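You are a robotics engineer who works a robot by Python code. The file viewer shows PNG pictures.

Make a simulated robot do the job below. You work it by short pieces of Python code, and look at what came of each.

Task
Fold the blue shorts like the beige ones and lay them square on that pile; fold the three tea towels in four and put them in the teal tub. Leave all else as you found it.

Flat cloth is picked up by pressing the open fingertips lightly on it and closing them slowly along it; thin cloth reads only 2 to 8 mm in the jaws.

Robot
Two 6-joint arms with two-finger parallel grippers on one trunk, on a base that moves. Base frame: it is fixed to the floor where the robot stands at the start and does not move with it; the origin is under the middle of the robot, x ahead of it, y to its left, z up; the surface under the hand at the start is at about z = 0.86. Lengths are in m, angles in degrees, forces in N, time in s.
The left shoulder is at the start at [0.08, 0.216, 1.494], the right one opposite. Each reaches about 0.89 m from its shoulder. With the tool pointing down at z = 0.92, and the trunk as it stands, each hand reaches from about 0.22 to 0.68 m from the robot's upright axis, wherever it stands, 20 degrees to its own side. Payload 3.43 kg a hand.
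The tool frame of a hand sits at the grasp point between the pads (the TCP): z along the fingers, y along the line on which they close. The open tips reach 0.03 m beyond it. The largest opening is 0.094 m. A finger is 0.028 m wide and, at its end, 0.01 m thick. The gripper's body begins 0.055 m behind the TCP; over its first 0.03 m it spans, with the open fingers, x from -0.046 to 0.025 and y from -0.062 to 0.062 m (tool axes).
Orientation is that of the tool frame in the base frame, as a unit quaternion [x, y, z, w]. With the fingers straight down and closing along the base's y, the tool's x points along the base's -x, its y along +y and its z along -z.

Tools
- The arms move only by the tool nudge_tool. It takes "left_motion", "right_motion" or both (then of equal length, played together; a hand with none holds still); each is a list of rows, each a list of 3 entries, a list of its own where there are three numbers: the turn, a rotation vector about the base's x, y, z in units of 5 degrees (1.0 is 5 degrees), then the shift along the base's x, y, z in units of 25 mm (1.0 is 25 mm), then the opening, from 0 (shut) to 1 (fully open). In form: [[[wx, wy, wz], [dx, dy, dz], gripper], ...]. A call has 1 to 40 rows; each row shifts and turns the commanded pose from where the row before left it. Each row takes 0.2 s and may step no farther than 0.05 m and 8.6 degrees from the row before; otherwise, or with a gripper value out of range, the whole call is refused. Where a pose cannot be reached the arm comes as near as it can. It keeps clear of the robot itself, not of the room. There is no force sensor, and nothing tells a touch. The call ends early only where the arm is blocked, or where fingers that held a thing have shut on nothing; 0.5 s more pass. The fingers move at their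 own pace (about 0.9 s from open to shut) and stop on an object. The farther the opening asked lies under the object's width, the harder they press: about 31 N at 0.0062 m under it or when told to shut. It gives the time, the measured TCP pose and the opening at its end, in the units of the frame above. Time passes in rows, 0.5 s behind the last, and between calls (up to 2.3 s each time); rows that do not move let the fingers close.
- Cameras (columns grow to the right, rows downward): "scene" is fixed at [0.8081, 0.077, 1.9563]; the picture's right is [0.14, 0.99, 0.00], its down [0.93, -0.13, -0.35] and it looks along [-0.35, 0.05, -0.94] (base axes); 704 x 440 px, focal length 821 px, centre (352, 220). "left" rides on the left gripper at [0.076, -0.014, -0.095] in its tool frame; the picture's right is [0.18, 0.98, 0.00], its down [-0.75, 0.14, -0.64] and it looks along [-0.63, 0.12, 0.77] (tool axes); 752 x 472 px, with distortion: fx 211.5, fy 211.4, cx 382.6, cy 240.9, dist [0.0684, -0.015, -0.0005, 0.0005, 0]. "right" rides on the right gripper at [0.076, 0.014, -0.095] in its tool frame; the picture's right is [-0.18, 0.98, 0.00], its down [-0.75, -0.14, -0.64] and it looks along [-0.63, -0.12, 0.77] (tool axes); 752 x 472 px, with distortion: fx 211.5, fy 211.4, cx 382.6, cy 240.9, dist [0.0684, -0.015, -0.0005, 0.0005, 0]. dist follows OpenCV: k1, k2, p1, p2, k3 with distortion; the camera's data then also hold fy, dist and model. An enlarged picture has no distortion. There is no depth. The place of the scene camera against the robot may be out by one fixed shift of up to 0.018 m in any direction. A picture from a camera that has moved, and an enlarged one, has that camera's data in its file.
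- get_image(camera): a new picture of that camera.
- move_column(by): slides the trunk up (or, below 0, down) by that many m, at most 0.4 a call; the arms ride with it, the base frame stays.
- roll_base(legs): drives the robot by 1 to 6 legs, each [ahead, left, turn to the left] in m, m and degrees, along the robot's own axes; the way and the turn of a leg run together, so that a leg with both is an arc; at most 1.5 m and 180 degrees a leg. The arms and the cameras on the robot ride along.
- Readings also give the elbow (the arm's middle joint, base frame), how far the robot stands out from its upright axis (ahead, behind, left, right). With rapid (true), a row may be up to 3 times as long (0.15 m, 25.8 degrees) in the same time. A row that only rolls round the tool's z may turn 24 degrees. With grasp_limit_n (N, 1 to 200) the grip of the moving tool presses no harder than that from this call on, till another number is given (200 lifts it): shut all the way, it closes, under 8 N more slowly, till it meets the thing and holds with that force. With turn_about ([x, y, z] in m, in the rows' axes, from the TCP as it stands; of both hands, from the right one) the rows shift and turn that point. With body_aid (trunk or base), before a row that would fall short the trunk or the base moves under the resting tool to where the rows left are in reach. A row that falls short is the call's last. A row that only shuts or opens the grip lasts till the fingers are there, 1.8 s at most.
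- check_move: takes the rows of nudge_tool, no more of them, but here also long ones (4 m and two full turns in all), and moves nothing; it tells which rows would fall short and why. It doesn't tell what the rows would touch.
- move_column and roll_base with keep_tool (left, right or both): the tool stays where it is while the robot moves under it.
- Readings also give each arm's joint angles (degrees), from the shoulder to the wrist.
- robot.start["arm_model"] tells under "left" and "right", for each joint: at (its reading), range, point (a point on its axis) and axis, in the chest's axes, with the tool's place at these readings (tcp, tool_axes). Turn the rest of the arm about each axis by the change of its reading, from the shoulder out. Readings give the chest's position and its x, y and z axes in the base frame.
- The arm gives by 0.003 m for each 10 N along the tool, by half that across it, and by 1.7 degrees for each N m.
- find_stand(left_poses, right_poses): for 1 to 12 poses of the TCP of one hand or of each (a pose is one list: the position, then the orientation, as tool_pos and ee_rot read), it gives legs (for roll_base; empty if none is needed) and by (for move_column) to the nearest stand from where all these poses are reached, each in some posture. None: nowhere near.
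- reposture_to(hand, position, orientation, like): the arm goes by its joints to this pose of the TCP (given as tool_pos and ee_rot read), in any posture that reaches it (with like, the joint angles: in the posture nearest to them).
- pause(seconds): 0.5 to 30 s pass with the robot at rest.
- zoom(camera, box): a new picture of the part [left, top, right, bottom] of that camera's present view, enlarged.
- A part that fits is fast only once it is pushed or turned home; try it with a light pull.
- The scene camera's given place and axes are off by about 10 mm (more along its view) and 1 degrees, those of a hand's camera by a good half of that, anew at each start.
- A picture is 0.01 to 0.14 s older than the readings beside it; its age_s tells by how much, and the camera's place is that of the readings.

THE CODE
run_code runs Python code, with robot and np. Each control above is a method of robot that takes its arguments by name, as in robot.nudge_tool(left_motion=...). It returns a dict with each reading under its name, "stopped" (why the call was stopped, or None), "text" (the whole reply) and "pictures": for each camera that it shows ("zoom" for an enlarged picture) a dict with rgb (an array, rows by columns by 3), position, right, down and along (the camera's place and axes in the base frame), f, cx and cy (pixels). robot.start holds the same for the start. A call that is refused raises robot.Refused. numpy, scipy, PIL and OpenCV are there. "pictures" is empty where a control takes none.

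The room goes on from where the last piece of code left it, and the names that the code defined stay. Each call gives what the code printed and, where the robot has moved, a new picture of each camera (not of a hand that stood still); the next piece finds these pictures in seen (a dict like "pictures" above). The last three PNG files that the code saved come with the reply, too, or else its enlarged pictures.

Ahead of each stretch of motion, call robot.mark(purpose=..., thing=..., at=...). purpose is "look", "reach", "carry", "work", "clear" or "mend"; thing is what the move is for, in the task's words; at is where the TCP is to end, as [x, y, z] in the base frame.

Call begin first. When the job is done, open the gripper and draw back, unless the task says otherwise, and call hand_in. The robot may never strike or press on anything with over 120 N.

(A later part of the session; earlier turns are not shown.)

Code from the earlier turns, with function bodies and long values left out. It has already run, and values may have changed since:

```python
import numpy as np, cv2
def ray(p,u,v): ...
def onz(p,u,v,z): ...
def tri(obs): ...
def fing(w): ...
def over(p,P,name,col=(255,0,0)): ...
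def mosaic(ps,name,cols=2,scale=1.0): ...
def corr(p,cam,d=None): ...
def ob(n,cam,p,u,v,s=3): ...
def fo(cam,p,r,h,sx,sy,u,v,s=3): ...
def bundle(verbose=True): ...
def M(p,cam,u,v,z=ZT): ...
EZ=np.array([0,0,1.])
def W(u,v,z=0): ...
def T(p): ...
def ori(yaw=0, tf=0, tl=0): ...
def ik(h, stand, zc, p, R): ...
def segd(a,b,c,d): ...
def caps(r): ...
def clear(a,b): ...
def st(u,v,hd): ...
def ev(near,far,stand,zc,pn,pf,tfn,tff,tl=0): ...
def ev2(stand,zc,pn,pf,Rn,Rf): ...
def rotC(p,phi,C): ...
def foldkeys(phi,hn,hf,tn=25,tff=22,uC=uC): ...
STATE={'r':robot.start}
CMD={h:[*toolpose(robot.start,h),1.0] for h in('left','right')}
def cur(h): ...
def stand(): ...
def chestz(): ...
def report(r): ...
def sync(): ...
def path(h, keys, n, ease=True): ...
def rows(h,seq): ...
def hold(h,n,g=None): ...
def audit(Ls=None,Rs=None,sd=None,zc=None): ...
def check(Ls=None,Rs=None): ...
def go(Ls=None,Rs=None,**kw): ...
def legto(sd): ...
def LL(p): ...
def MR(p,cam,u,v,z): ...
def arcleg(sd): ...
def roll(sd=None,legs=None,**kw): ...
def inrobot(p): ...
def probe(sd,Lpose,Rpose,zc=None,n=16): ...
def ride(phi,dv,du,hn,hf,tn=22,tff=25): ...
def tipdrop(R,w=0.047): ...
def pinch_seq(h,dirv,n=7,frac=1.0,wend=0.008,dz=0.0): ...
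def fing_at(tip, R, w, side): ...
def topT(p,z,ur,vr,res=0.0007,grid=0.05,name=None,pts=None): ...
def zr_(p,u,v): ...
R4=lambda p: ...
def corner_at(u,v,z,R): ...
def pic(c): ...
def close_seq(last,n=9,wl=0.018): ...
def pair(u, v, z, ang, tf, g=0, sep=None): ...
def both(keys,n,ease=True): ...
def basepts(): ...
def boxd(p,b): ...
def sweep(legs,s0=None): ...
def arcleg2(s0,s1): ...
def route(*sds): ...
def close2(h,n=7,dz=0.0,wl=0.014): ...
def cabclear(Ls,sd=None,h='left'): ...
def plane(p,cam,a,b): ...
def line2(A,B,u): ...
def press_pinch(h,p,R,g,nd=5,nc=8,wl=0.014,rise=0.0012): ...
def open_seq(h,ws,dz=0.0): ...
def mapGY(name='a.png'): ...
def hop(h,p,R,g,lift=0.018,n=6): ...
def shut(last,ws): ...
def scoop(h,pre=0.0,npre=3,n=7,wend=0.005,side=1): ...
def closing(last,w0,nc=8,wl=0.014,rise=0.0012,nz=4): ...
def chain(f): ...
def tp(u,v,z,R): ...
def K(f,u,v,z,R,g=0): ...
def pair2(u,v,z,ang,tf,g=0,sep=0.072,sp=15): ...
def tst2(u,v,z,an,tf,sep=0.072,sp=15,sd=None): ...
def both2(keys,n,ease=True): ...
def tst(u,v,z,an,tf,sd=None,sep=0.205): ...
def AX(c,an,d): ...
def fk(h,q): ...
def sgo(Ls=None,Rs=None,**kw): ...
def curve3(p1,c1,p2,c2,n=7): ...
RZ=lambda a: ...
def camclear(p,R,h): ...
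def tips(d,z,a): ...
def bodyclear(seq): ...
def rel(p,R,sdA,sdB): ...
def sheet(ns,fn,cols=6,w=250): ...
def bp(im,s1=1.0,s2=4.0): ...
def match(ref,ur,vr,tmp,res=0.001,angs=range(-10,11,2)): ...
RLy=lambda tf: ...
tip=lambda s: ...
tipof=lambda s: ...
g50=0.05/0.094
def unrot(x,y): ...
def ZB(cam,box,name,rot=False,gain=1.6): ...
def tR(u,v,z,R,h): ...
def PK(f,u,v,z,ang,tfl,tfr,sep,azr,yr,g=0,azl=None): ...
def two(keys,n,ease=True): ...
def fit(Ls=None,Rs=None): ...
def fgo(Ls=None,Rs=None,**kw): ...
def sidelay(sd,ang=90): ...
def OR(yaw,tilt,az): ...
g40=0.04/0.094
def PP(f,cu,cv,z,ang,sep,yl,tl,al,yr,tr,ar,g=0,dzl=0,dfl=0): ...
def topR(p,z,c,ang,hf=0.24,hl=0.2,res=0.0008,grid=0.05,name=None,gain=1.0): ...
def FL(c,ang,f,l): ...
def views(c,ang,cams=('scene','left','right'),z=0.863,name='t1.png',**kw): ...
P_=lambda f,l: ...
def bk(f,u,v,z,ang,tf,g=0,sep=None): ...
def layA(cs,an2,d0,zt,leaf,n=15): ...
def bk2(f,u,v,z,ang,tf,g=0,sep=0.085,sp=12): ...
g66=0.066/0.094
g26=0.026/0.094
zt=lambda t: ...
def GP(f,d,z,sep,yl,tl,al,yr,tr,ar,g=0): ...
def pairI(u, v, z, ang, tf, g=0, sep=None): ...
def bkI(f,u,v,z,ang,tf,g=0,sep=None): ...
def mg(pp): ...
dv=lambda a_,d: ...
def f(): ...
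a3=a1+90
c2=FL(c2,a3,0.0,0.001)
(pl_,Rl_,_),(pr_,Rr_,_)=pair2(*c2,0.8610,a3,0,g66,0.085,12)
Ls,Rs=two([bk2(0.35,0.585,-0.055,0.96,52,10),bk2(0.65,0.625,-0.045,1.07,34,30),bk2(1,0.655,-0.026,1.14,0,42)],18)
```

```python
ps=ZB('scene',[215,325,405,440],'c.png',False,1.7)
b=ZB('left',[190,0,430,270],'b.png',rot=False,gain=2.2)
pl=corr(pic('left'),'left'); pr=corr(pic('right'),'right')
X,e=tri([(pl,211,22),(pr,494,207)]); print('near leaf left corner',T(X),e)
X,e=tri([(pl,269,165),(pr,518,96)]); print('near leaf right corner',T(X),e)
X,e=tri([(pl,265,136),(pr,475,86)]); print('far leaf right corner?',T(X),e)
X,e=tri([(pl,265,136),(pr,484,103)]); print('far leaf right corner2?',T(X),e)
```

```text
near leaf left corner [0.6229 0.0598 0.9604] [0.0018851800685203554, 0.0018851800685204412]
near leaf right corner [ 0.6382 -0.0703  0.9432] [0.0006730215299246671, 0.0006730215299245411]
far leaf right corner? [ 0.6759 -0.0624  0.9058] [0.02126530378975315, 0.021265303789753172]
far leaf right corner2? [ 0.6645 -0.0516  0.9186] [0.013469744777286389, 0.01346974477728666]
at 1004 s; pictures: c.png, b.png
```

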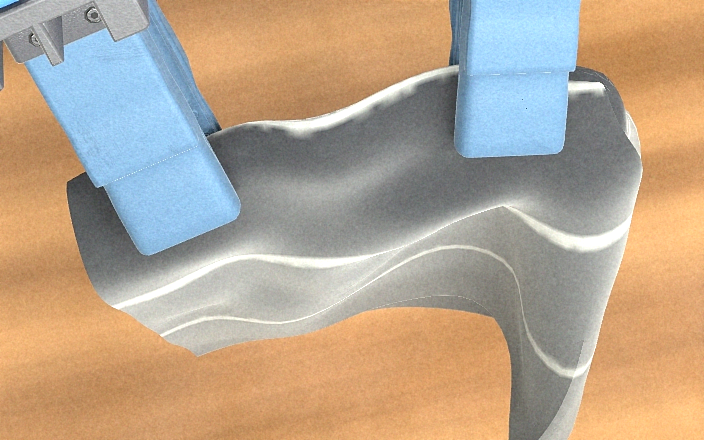

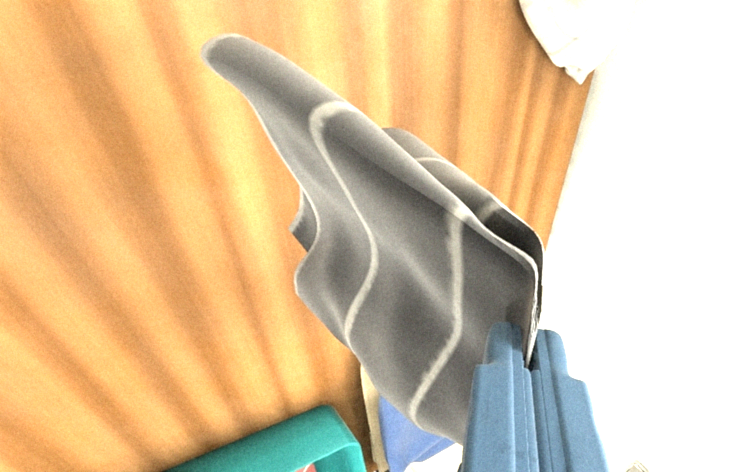

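```python
for s_,l_ in [((627,226),(497,205)),((585,372),(441,160))]:
    X,e=tri([(ps,*s_),(b,*l_)]); print(T(X),np.round(e,4))
for z in(0.94,0.955,0.97): print(z,[T(onz(ps,x,y,z))[:2] for x,y in[(197,355),(330,327),(450,305),(508,345),(512,438),(562,438)]], T(onz(b,387,128,z)))
```

```text
[0.6794 0.0452 1.0916] [0.0005 0.0005]
[0.707  0.0284 1.0142] [0.0003 0.0003]
0.94 [array([ 0.6656, -0.0899]), array([ 0.6663, -0.0459]), array([ 0.668 , -0.0061]), array([0.6847, 0.0096]), array([0.7137, 0.0044]), array([0.7172, 0.0201])] [0.7169 0.0172 0.94  ]
0.955 [array([ 0.6678, -0.0888]), array([ 0.6685, -0.0454]), array([ 0.6702, -0.0062]), array([0.6866, 0.0092]), array([0.7152, 0.0041]), array([0.7187, 0.0196])] [0.7086 0.0227 0.955 ]
0.97 [array([ 0.6701, -0.0877]), array([ 0.6707, -0.0449]), array([ 0.6724, -0.0064]), array([0.6886, 0.0089]), array([0.7167, 0.0038]), array([0.7201, 0.0191])] [0.7004 0.0282 0.97  ]
at 1004 s; pictures: none, as the robot has not moved
```

```python
sdT=st(0.06,-0.27,-8); legs=route(sdT); print(sweep(legs))
assert min(sweep(legs).values())>0.04
robot.mark(purpose='carry',thing='dark grey tea towel',at=LL(pair2(0.575,-0.4135,1.14,0,32,0,0.085,12)[0][0]))
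r=roll(legs=legs)
vt=-0.4135
for tf in(26,30,34,38): print(tf,tst2(0.572,vt,1.135,0,tf,0.087,12),tst2(0.565,vt,1.085,0,tf,0.087,12))
```

```text
{'legR': 0.078, 'legL': 0.083, 'cab': 0.76}
legs [[-0.049, -0.256, -7.9]]
t 1006.0 stopped: None | stand [ 0.0608 -0.2749] -8.2 zc 1.493
   left [ 0.5705 -0.2957  1.1633] w 0.0034 err mm [0. 0. 0.] 0.0 q [-23.6, 2.9, 0.0, 127.9, -3.8, -87.5, -72.4]
   right [ 0.5572 -0.3931  1.1634] w 0.0109 err mm [0. 0. 0.] 0.0 q [-21.8, 2.6, 0.0, 128.4, -2.5, -87.9, -74.2]
26 (10.2, 6.9, 0.035) (18.5, 15.5, 0.035)
30 (13.9, 11.4, 0.035) (22.3, 20.2, 0.035)
34 (17.9, 16.3, 0.035) (26.4, 24.4, 0.035)
38 (22.1, 19.1, 0.035) (30.2, 23.3, 0.035)
at 1006 s; pictures: scene, right, left
```

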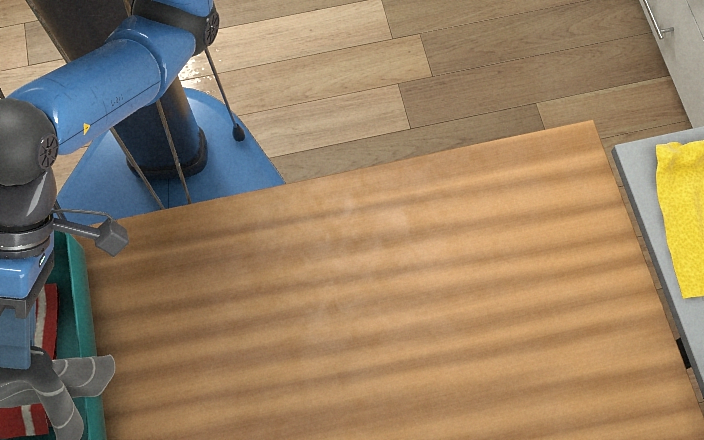

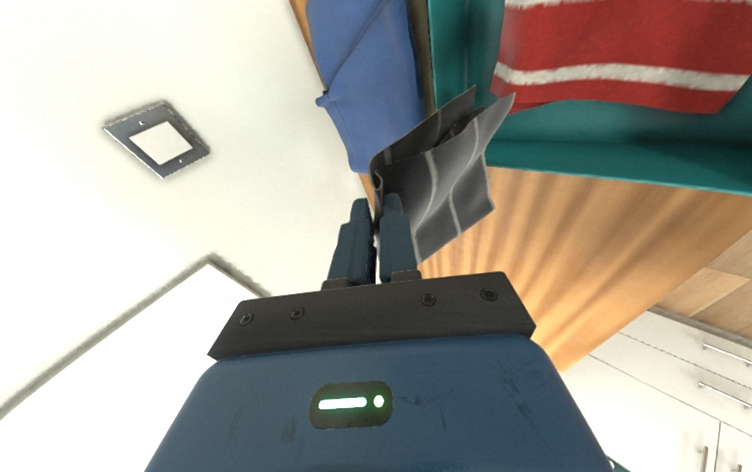

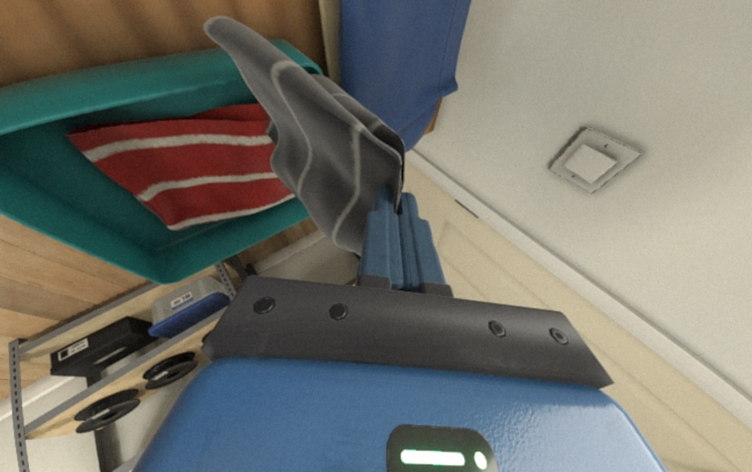

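```python
vt=-0.424
Ls,Rs=two([bk2(0.55,0.577,vt,1.138,0,33,0,0.087),bk2(1,0.578,vt,1.088,0,27,0,0.088)],11)
audit(Ls,Rs); r=fgo(Ls,Rs)
a=ZB('right',[320,30,600,290],'a.png',rot=False,gain=1.2)
b=ZB('left',[190,0,450,280],'b.png',rot=False,gain=2.0)
```

```text
margin L,R [16.1 13.4] at [6 6] clear 0.034 at 0 elbow z 1.133
   left max step 17.9 mm 2.4 deg
   right max step 18.2 mm 2.3 deg
t 1010.6 stopped: None | stand [ 0.0607 -0.2752] -8.2 zc 1.493
   left [ 0.5631 -0.376   1.1145] w 0.0034 err mm [-1.4 -2.4  0.4] 0.2 q [-33.3, 13.0, 0.0, 110.6, -8.0, -95.4, -54.2]
   right [ 0.5634 -0.4763  1.1144] w 0.0109 err mm [-1.1 -2.1  0.3] 0.5 q [-4.1, 7.2, 0.0, 118.2, 14.3, -98.6, -91.6]
at 1012 s; pictures: scene, right, left, a.png, b.png
```

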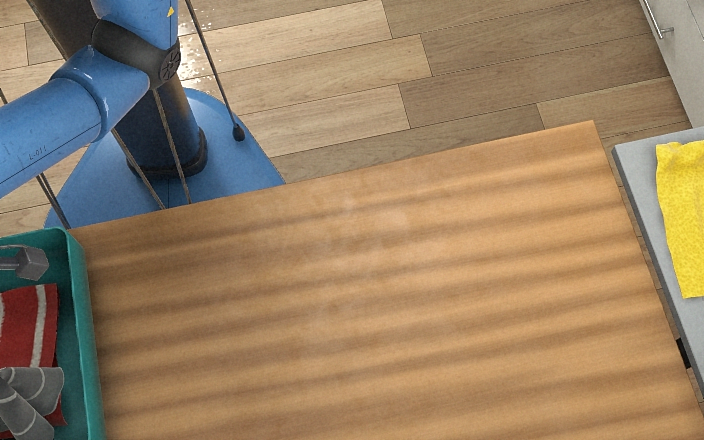

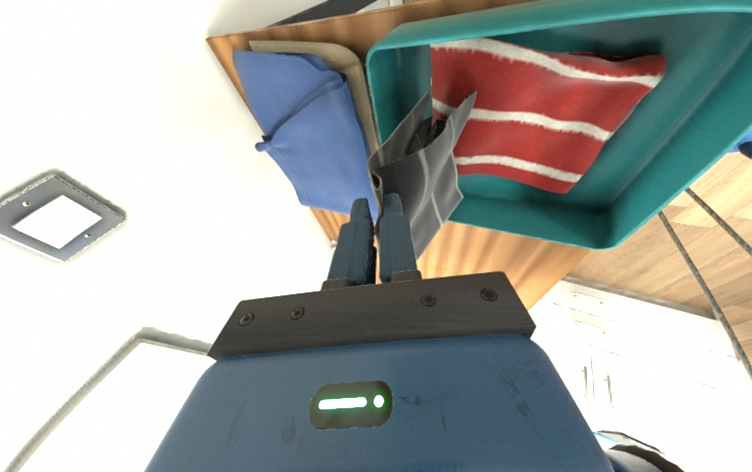

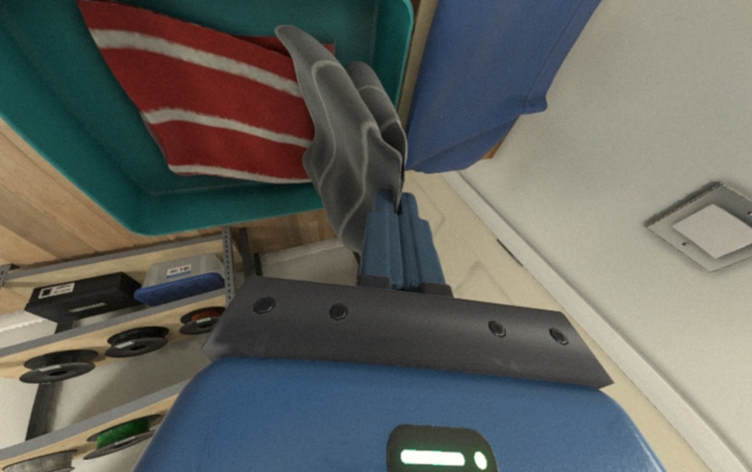

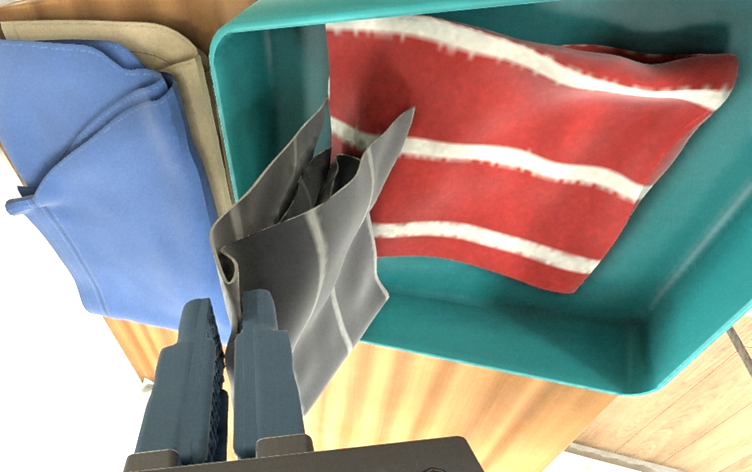

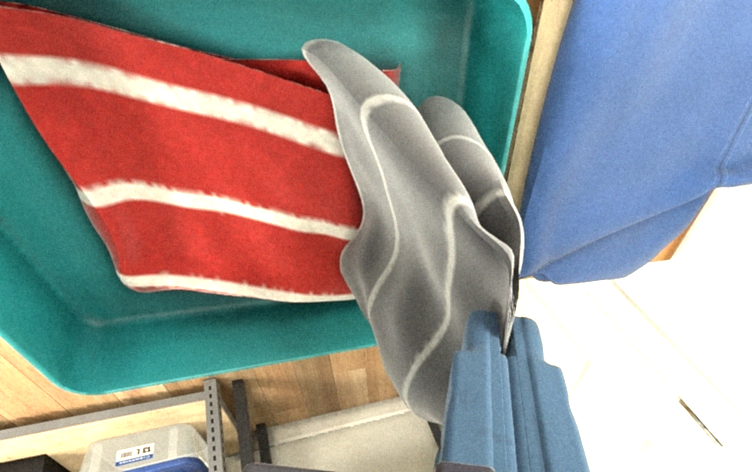

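```python
keys=[bk2(0.17,0.613,vt,1.080,0,30,0,0.088),bk2(0.32,0.600,vt,1.050,0,32,0,0.088),bk2(0.53,0.553,vt,1.0,0,31,0,0.088),bk2(0.78,0.492,vt,0.942,0,26,0,0.088),bk2(1,0.442,vt,0.900,0,18,0,0.088)]
Ls,Rs=two(keys,20)
audit(Ls,Rs); print(bodyclear(Ls),bodyclear(Rs),min(camclear(p,R,'left') for p,R,g in Ls),min(camclear(p,R,'right') for p,R,g in Rs))
robot.mark(purpose='carry',thing='dark grey tea towel: into the teal tub',at=LL(Ls[-1][0]))
r=fgo(Ls,Rs)
views((0.51,-0.4135),0,z=0.885,hf=0.17,hl=0.13,res=0.0006,gain=1.4)
```

```text
margin L,R [20.9 17.4] at [0 0] clear 0.036 at 10 elbow z 1.129
   left max step 21.8 mm 1.7 deg
   right max step 21.8 mm 1.7 deg
0.019 0.019 0.046 0.059
t 1016.3 stopped: None | stand [ 0.0607 -0.2752] -8.2 zc 1.493
   left [ 0.4322 -0.3761  0.9287] w 0.0034 err mm [-0.5 -2.4  0.8] 0.3 q [-45.1, -3.8, 0.0, 98.8, -7.2, -74.5, -38.3]
   right [ 0.4321 -0.4757  0.9286] w 0.0109 err mm [-0.6 -1.6  0.7] 0.2 q [-2.8, -15.0, 0.0, 109.1, 14.1, -77.7, -98.3]
at 1016 s; pictures: scene, right, left, t1.png
```

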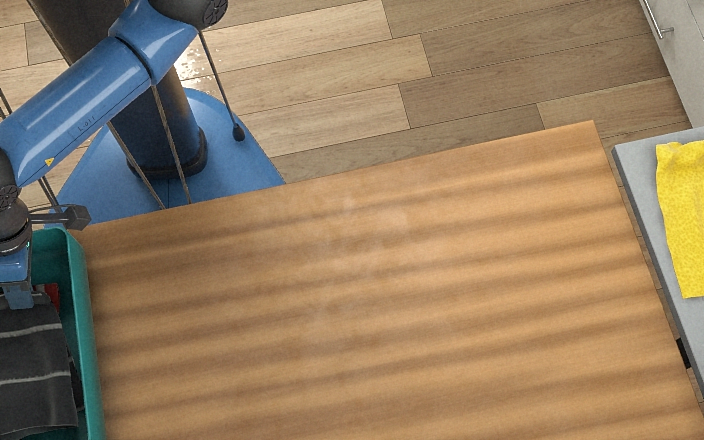

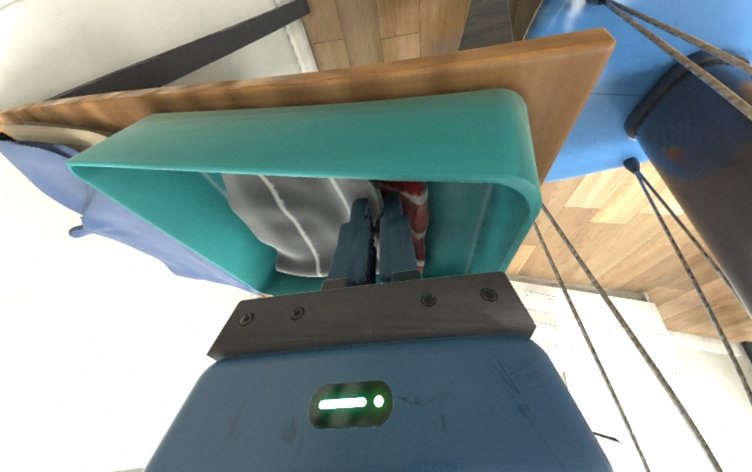

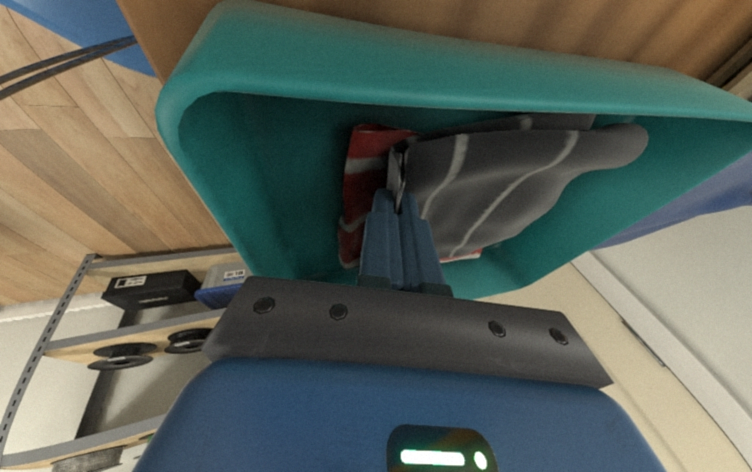

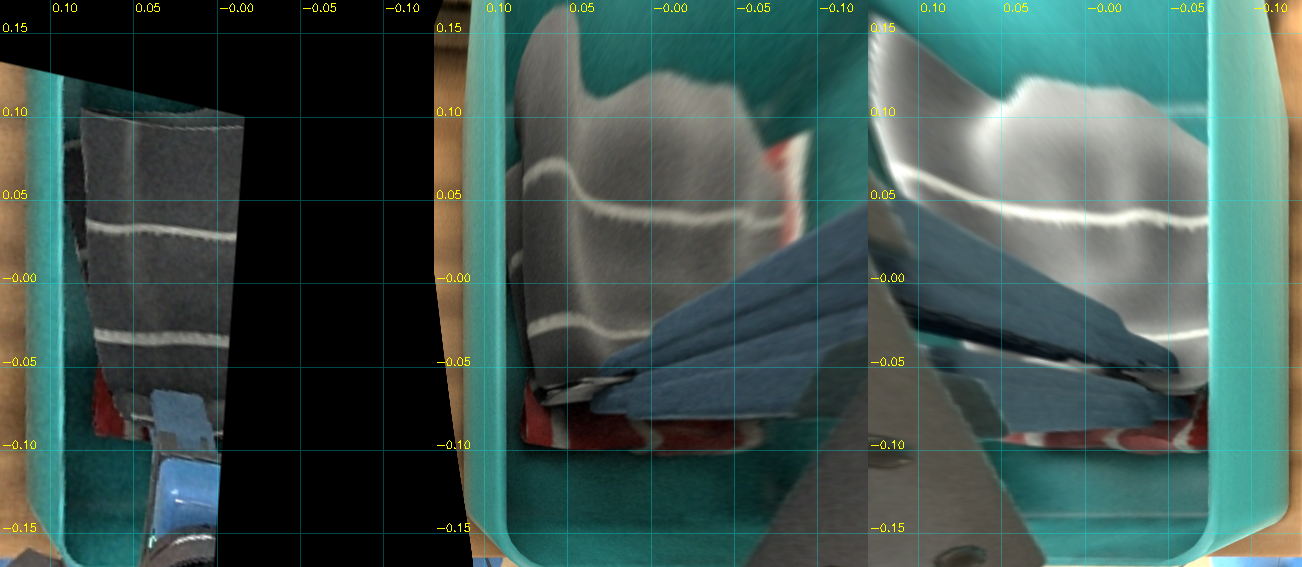

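```python
keys=[bk2(0.25,0.440,vt,0.900,0,16,g26,0.088),bk2(0.7,0.420,vt,0.896,0,4,g26,0.088),bk2(1,0.410,vt,0.889,0,0,g26,0.088)]
Ls,Rs=two(keys,8,ease=False)
def f():
    CMD['left']=list(Ls[-1]); CMD['right']=list(Rs[-1])
    return two([bk2(0.4,0.417,vt,0.935,0,2,g26,0.09),bk2(1,0.50,vt,0.99,0,15,g26,0.12)],8)
a_,b_=chain(f); Ls+=a_; Rs+=b_
audit(Ls,Rs); print(bodyclear(Ls),bodyclear(Rs))
robot.mark(purpose='clear',thing='dark grey tea towel',at=LL(Ls[-1][0]))
r=fgo(Ls,Rs)
views((0.51,-0.4135),0,z=0.885,hf=0.17,hl=0.13,res=0.0006,gain=1.4)
b=ZB('left',[230,60,520,260],'b.png',rot=False,gain=2.0)
a=ZB('right',[260,60,540,250],'a.png',rot=False,gain=1.3)
```

```text
margin L,R [20.5 12.8] at [12 12] clear 0.036 at 4 elbow z 1.129
   left max step 24.3 mm 3.9 deg
   right max step 24.3 mm 3.9 deg
0.0201 0.0201
t 1019.9 stopped: None | stand [ 0.0607 -0.2752] -8.2 zc 1.493
   left [ 0.4915 -0.3597  1.0194] w 0.0265 err mm [-0.7 -2.   1.1] 0.3 q [-34.8, 3.3, 0.0, 107.9, -1.2, -92.2, -49.2]
   right [ 0.492  -0.4926  1.0193] w 0.0257 err mm [-0.2 -2.4  1. ] 0.3 q [-0.9, -2.0, 0.0, 113.8, 14.2, -98.2, -95.0]
at 1020 s; pictures: scene, right, left, t1.png, b.png, a.png
```

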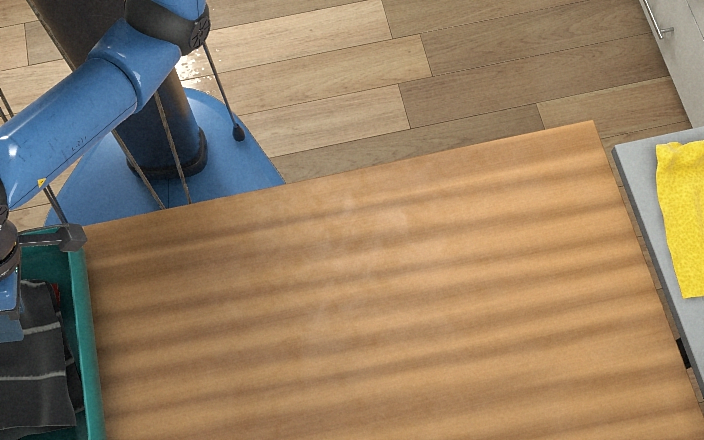

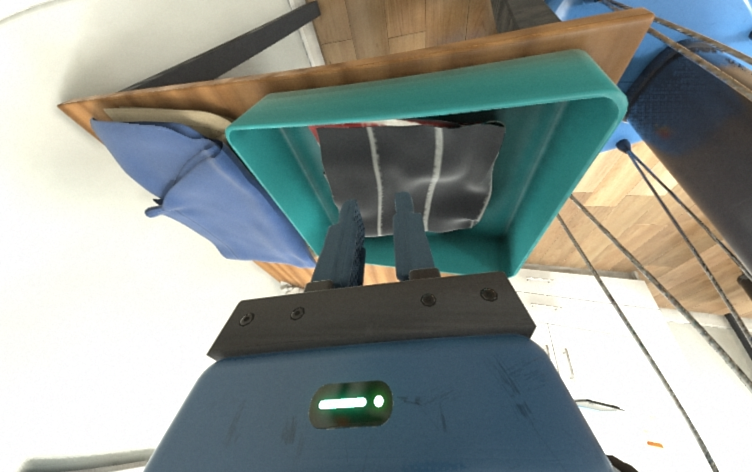

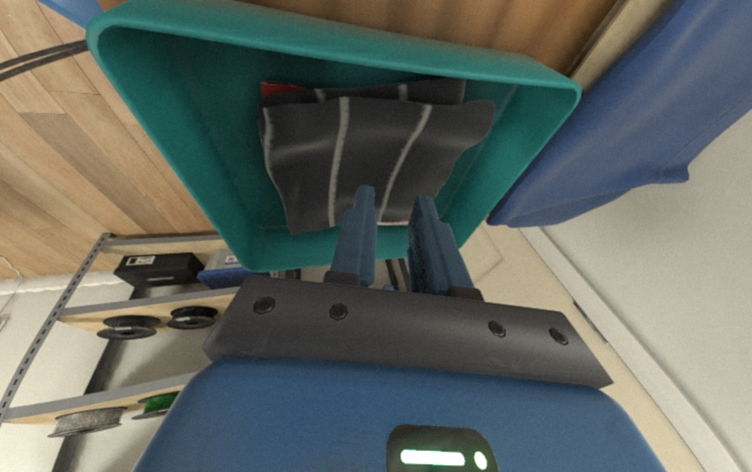

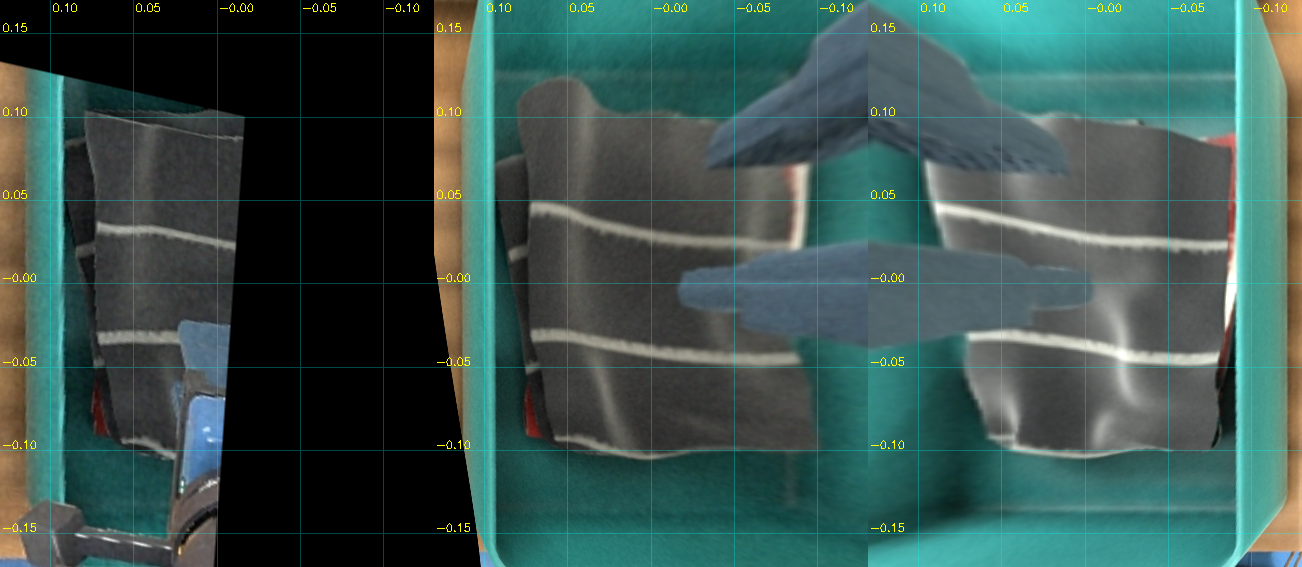

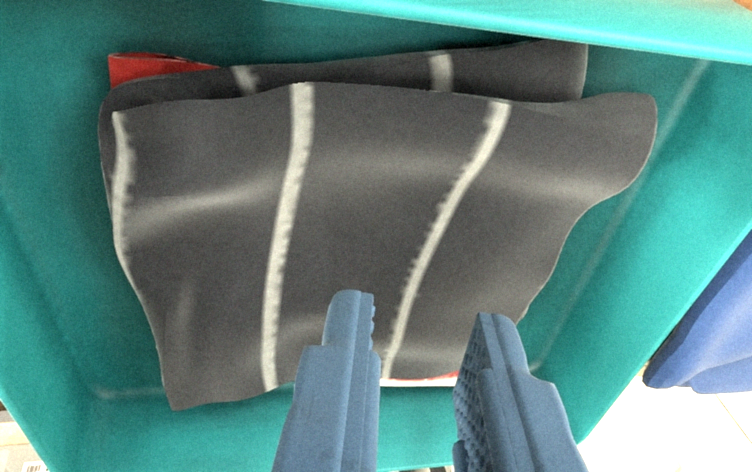

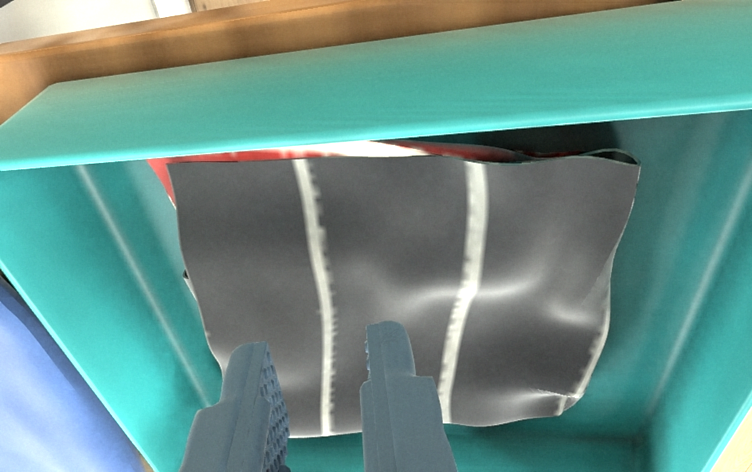

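```python
legs=route(st(0.125,0.0,0)); print(legs, sweep(legs))
assert min(sweep(legs).values())>0.04
robot.mark(purpose='reach',thing='white checked tea towel',at=LL(W(0.80,0.15,0.95)))
r=roll(legs=legs)
a=ZB('right',[150,130,330,290],'a.png',rot=True,gain=0.9)
b=ZB('left',[600,0,752,160],'b.png',rot=True,gain=1.5)
```

```text
[[0.04446337249188897, 0.2793689538400226, 8.200000000000001]] {'legR': 0.077, 'legL': 0.061, 'cab': 0.735}
legs [[0.044, 0.279, 8.2]]
t 1022.5 stopped: None | stand [ 0.1253 -0.0009] 0.2 zc 1.493
   left [ 0.5632 -0.0206  1.0194] w 0.0265 err mm [0. 0. 0.] 0.0 q [-34.7, 3.2, 0.0, 107.9, -1.2, -92.2, -49.2]
   right [ 0.5823 -0.1521  1.0192] w 0.0257 err mm [0. 0. 0.] 0.0 q [-1.1, -2.1, 0.0, 113.8, 14.0, -98.1, -94.9]
at 1022 s; pictures: scene, right, left, a.png, b.png
```

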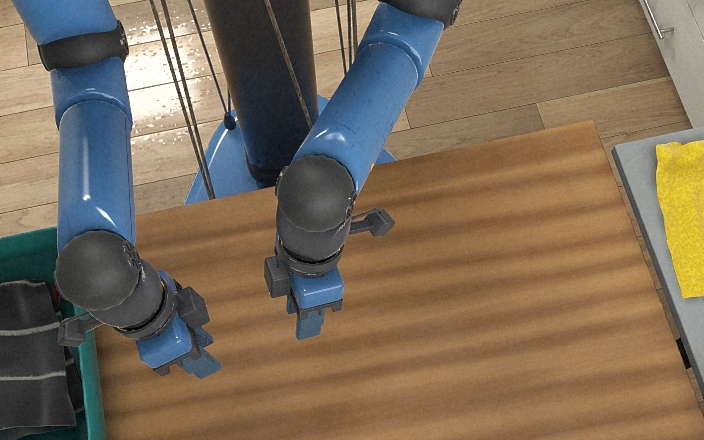

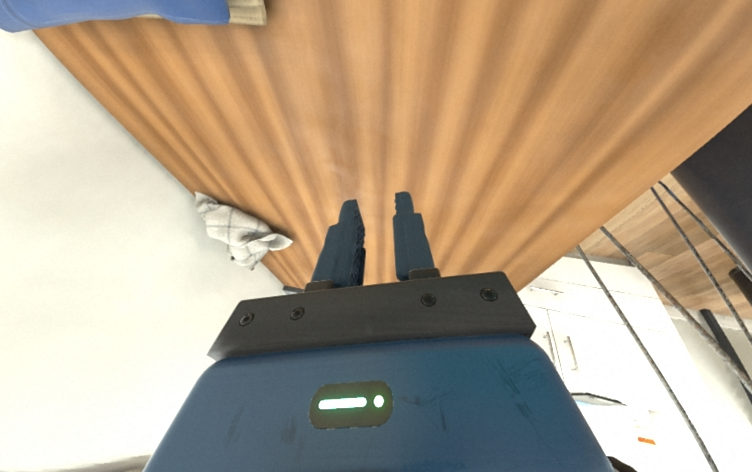

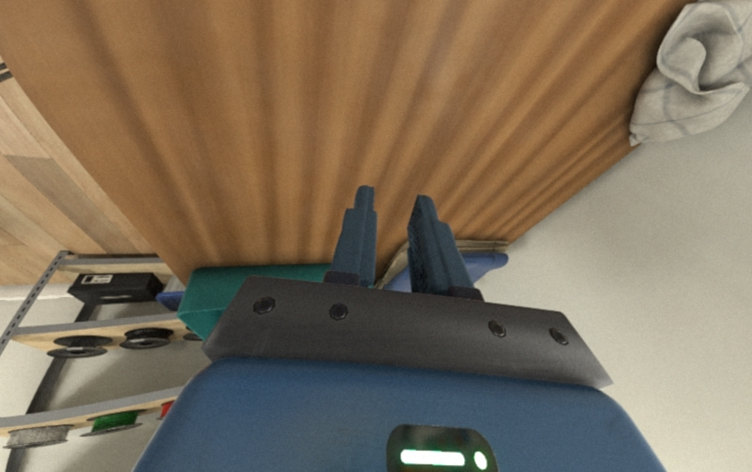

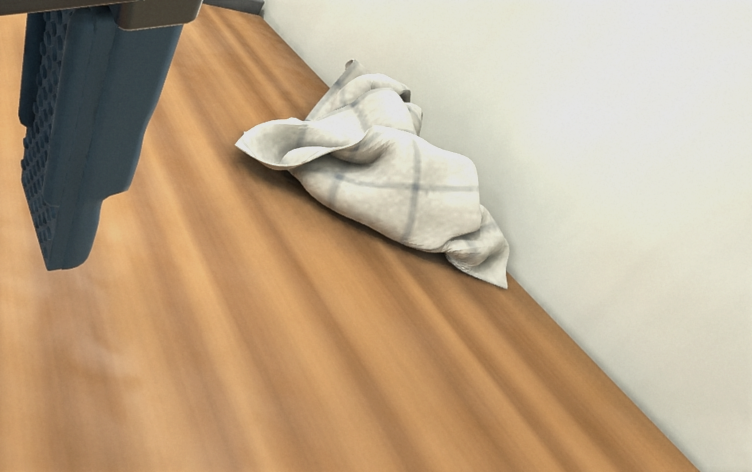

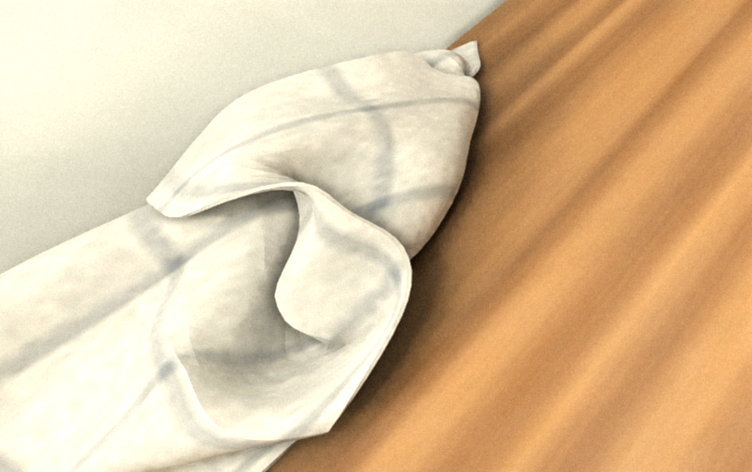

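```python
sd=stand(); zc=chestz()
RL=OR(-60,30,-5); RR=OR(75,32,25)
Ls=path('left',[K(1,0.775,0.22,1.10,RL,g40)],14)
Rs=path('right',[K(1,0.775,0.03,1.10,RR,g40)],14)
audit(Ls,Rs)
robot.mark(purpose='reach',thing='white checked tea towel: its corners',at=LL(Ls[-1][0]-EZ*0.1))
r=fgo(Ls,Rs)
r=robot.move_column(by=-0.10); STATE['r']=r; sync(); report(r)
```

```text
margin L,R [20.9 17.6] at [6 0] clear 0.071 at 0 elbow z 1.13
   left max step 29.3 mm 2.3 deg
   right max step 24.2 mm 2.5 deg
t 1025.8 stopped: None | stand [ 0.1253 -0.0012] 0.2 zc 1.493
   left [0.7594 0.2198 1.1263] w 0.0395 err mm [-0.5 -1.5  0.3] 0.3 q [1.0, 21.0, 0.0, 100.8, 3.1, -92.1, -60.3]
   right [0.7599 0.0223 1.126 ] w 0.0398 err mm [-0.6 -1.1  0.6] 0.3 q [-22.2, 26.7, 0.0, 91.0, 1.3, -85.8, -52.3]
t 1027.6 stopped: None | stand [ 0.1253 -0.0012] 0.2 zc 1.3928
   left [0.76   0.2202 1.027 ] w 0.0395 err mm [0. 0. 0.] 0.0 q [1.0, 21.1, 0.0, 100.8, 3.1, -92.1, -60.3]
   right [0.7608 0.0222 1.0268] w 0.0398 err mm [0. 0. 0.] 0.0 q [-22.2, 26.8, 0.0, 91.0, 1.3, -85.9, -52.4]
at 1028 s; pictures: scene, right, left
```

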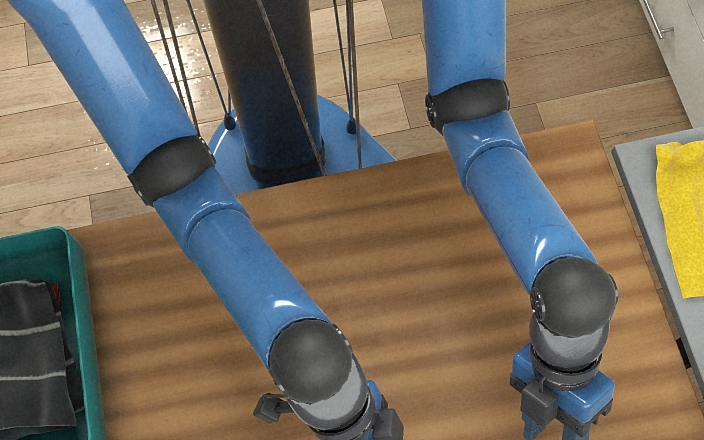

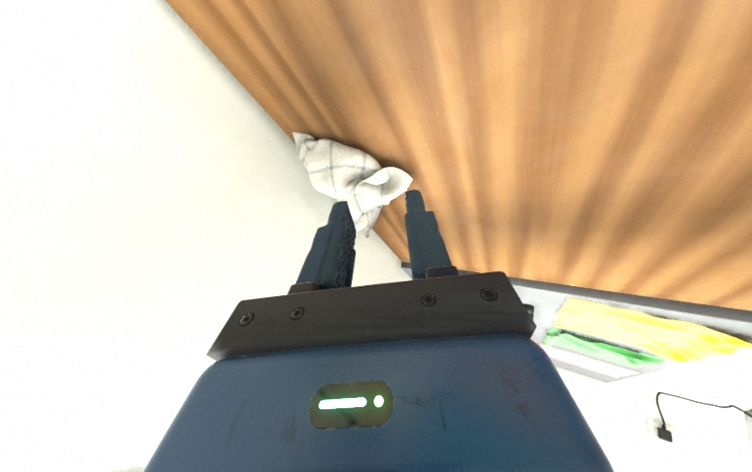

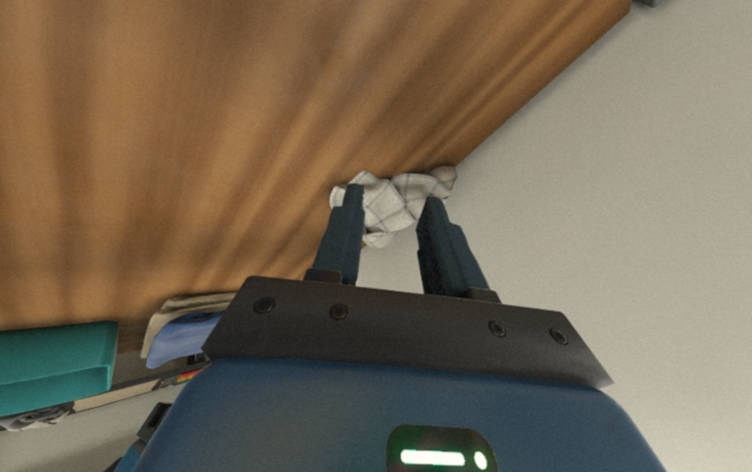

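```python
bW0=b; aW0=a
a=ZB('right',[280,120,430,245],'a.png',rot=True,gain=0.92)
b=ZB('left',[320,155,465,255],'b.png',rot=True,gain=1.5)
```

```text
at 1028 s; pictures: a.png, b.png
```

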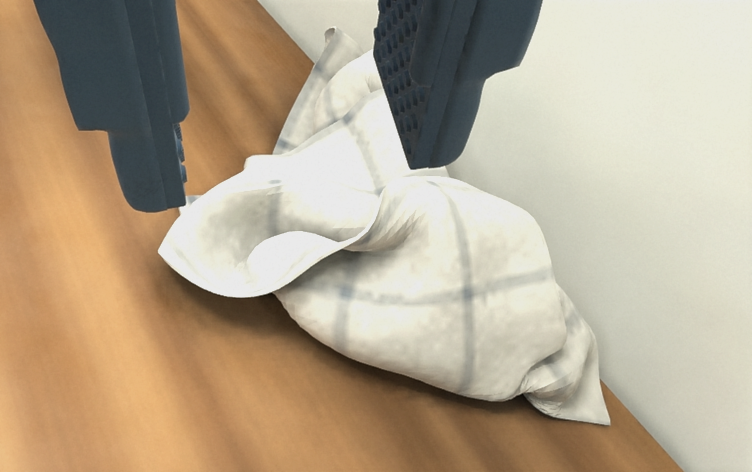

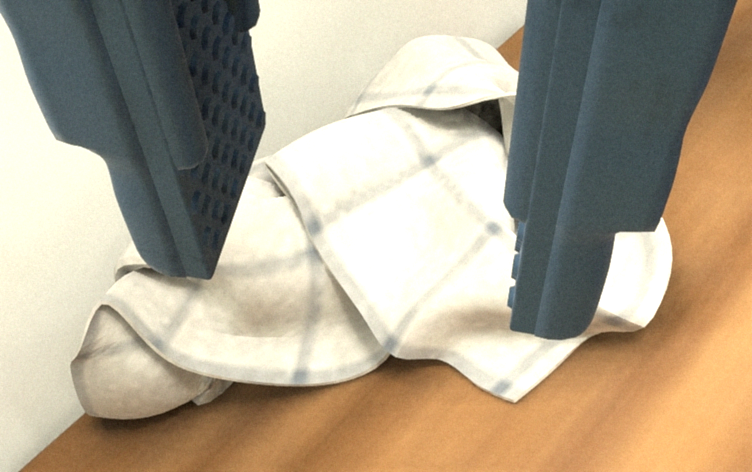

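```python
U_=unrot
for nm,obs in [('Q',[(bW0,*U_(148,203)),(b,*U_(348,116))]),('Qhem',[(bW0,*U_(300,184)),(b,*U_(500,98))]),('K',[(bW0,*U_(330,432)),(b,*U_(642,328)),(a,*U_(159,252))]),('farR',[(bW0,*U_(476,42)),(a,*U_(610,424))]),('grid',[(bW0,*U_(165,370)),(b,*U_(494,229))]),('grid2',[(bW0,*U_(172,262)),(b,*U_(428,160))])]:
    X,e=tri(obs); print(nm,T(X),np.round(e,4))
for z in(0.862,0.87,0.88): print('P',z,T(onz(b,*U_(515,402),z)),T(onz(a,*U_(188,197),z)))
print('hem K..Q')
for x in curve3(bW0,[U_(*q) for q in [(330,432),(375,355),(408,295),(405,252),(365,218),(305,184),(240,195),(175,217),(148,203)]],a,[U_(*q) for q in [(159,252),(185,280),(235,297),(280,288),(330,255),(365,232),(380,195),(400,178),(445,178)]],n=9): print(x)
q=ZB('left',[375,215,410,252],'c.png',rot=True,gain=1.5)
```

```text
Q [0.9664 0.1049 0.9053] [0.0004 0.0004]
Qhem [0.9054 0.0818 0.9041] [0.0027 0.0027]
K [0.8317 0.1243 0.8656] [0.0011 0.0002 0.001 ]
farR [0.9879 0.0139 0.8599] [0.001 0.001]
grid [0.8755 0.128  0.8954] [0.0012 0.0012]
grid2 [0.9178 0.1119 0.9015] [0.0014 0.0014]
P 0.862 [0.8533 0.1611 0.862 ] [0.8589 0.1552 0.862 ]
P 0.87 [0.8464 0.1655 0.87  ] [0.8523 0.1468 0.87  ]
P 0.88 [0.8379 0.1709 0.88  ] [0.8442 0.1364 0.88  ]
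hem K..Q
(array([0.9094, 0.139 , 0.8133]), 0.0001)
(array([0.8201, 0.1054, 0.8822]), 0.0001)
(array([0.8145, 0.091 , 0.8925]), 0.0001)
(array([0.8529, 0.0852, 0.8814]), 0.0002)
(array([0.8646, 0.0818, 0.895 ]), 0.0003)
(array([0.8804, 0.0808, 0.9116]), 0.0003)
(array([0.8904, 0.0896, 0.9191]), 0.0001)
(array([0.9195, 0.1017, 0.9143]), 0.0)
(array([0.9388, 0.102 , 0.9145]), 0.0016)
at 1028 s; pictures: c.png
```

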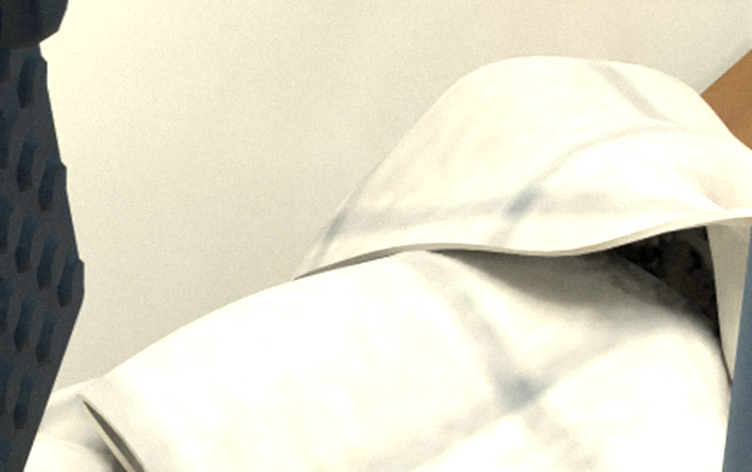

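```python
RL=OR(-48,25,-45)
Ls=path('left',[K(1,0.838,0.182,0.972,RL,g40)],7)
audit(Ls,None)
print(ik('left',stand(),chestz()-0.05,tp(0.87,0.145,0.866,RL),RL)['m'])
robot.mark(purpose='reach',thing='white checked tea towel: its near corner',at=LL(tp(0.868,0.146,0.866,RL)))
r=fgo(Ls,None)
r=robot.move_column(by=-0.05); STATE['r']=r; sync(); report(r)
a=ZB('right',[330,150,470,270],'a.png',rot=True,gain=0.92)
b=ZB('left',[290,120,500,260],'b.png',rot=True,gain=1.5)
```

```text
margin L,R [22.4 29.4] at [1 0] clear 0.102 at 6 elbow z 1.073
   left max step 14.2 mm 4.4 deg
23.02447934782412
t 1029.3 stopped: None | stand [ 0.1253 -0.0012] 0.2 zc 1.3927
   left [0.829  0.1909 0.9979] w 0.0395 err mm [-0.  -0.1 -1.3] 0.4 q [3.0, 37.5, 0.0, 69.4, 18.0, -89.7, -48.2]
   right [0.761  0.0221 1.0258] w 0.0398 err mm [ 0.2  0.  -1. ] 0.3 q [-22.2, 26.8, 0.0, 90.9, 1.3, -85.9, -52.4]
t 1030.5 stopped: None | stand [ 0.1253 -0.0012] 0.2 zc 1.3438
   left [0.8291 0.1907 0.9491] w 0.0395 err mm [0. 0. 0.] 0.0 q [3.0, 37.5, 0.0, 69.3, 18.0, -89.5, -48.3]
   right [0.76   0.0224 0.9766] w 0.0398 err mm [0. 0. 0.] 0.0 q [-22.2, 26.6, 0.0, 90.9, 1.3, -85.8, -52.3]
at 1030 s; pictures: scene, right, left, a.png, b.png
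```

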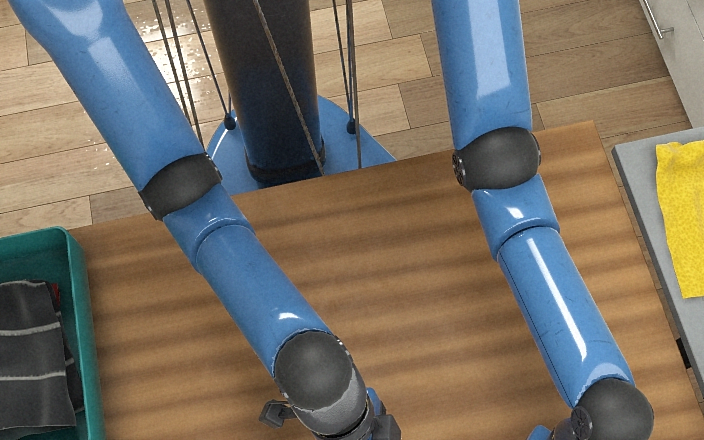

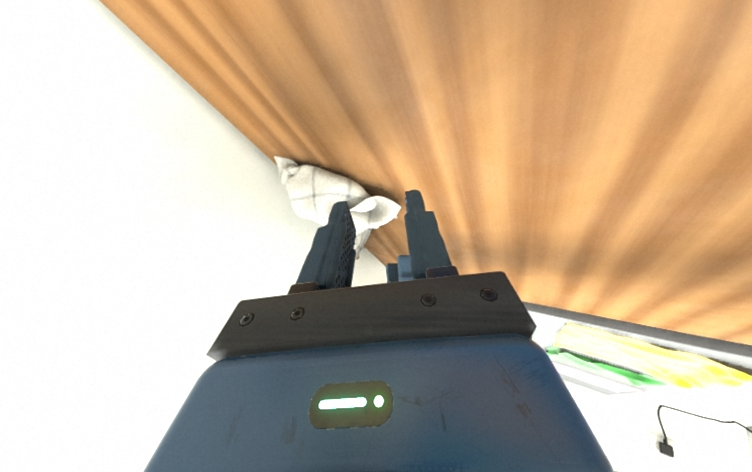

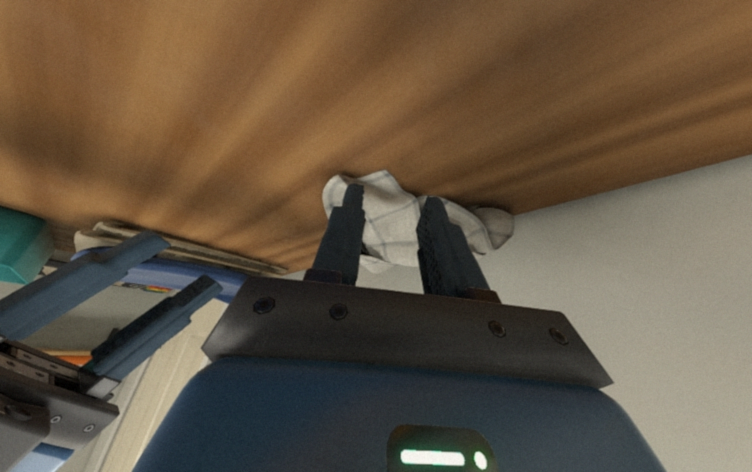

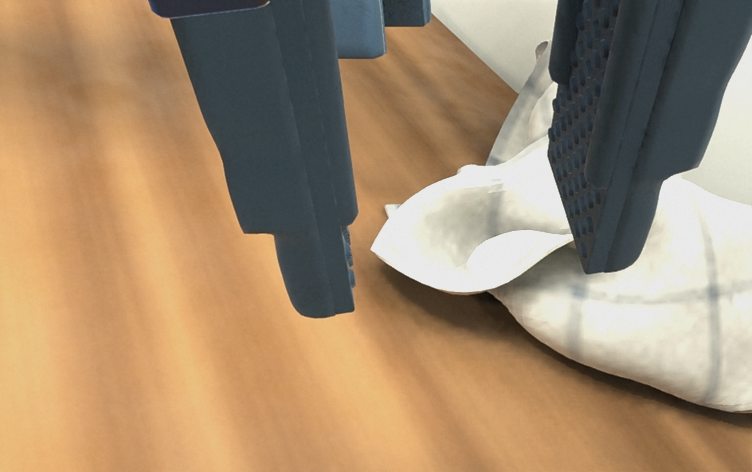

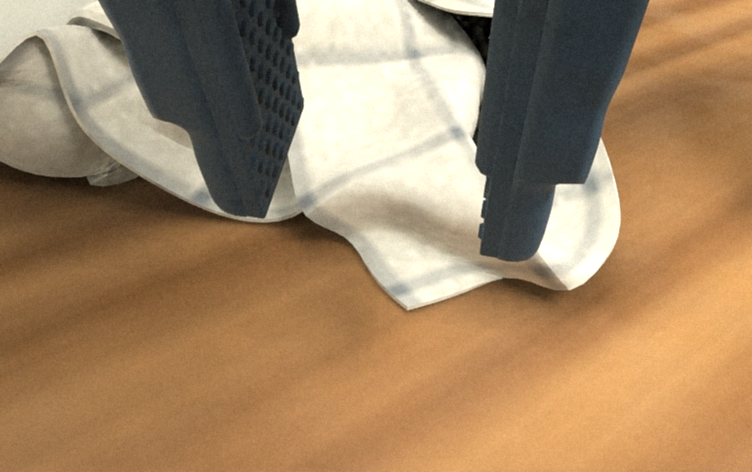

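```python
X,e=tri([(b,*U_(408,309)),(a,*U_(385,207))]); print('P',T(X),e)
X,e=tri([(b,*U_(568,290)),(a,*U_(371,250))]); print('K',T(X),e)
X,e=tri([(b,*U_(500,278)),(a,*U_(412,195))]); print('PK mid',T(X),e)
X,e=tri([(b,*U_(345,238)),(a,*U_(462,168))]); print('left hem bump',T(X),e)
X,e=tri([(b,*U_(457,133)),(a,*U_(497,188))]); print('grid',T(X),e)
for z in(0.861,0.87): print(z,[T(onz(b,*U_(x,y),z))[:2] for x,y in[(408,309),(380,280),(350,240),(303,210),(455,293),(500,278)]])
```

```text
P [0.8558 0.1581 0.8587] [0.0003849445686311633, 0.00038494456863099274]
K [0.8305 0.1235 0.866 ] [0.00031233779263047535, 0.0003123377926301333]
PK mid [0.8455 0.1389 0.8748] [0.005780798634315305, 0.005780798634315096]
left hem bump [0.8843 0.1617 0.8722] [0.004999637031777044, 0.004999637031777075]
grid [0.8761 0.1256 0.8921] [0.001285118968273187, 0.0012851189682733881]
0.861 [array([0.8545, 0.1595]), array([0.8678, 0.1591]), array([0.8871, 0.1563]), array([0.9078, 0.1603]), array([0.8517, 0.1452]), array([0.8488, 0.1307])]
0.87 [array([0.8473, 0.1656]), array([0.8598, 0.1652]), array([0.8778, 0.1626]), array([0.8973, 0.1663]), array([0.8447, 0.1522]), array([0.842 , 0.1387])]
at 1030 s; pictures: none, as the robot has not moved
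```

```python
RL=OR(-52,24,-50)
Ls=path('left',[K(0.55,0.858,0.152,0.888,RL,g50),K(1,0.868,0.140,0.8655,RL,g50)],7)
Ls+=closing(Ls[-1],0.05,nc=7,rise=0.002)
audit(Ls,None)
robot.mark(purpose='reach',thing='white checked tea towel: its near corner',at=LL(Ls[-1][0]))
r=fgo(Ls,None)
b=ZB('left',[300,120,480,260],'b.png',rot=True,gain=1.5)
```

```text
margin L,R [19.5 29.5] at [6 0] clear 0.062 at 18 elbow z 1.037
   left max step 14.7 mm 1.5 deg
t 1040.6 stopped: None | stand [ 0.1253 -0.0012] 0.2 zc 1.3438
   left [0.8598 0.1494 0.8944] w 0.0047 err mm [-0.4  0.  -0.5] 0.1 q [-0.8, 45.5, 0.0, 45.0, 18.7, -75.0, -53.7]
   right [0.7603 0.0224 0.9758] w 0.0398 err mm [ 0.3  0.  -0.8] 0.2 q [-22.2, 26.6, 0.0, 90.8, 1.3, -85.7, -52.3]
at 1041 s; pictures: scene, left, b.png
```

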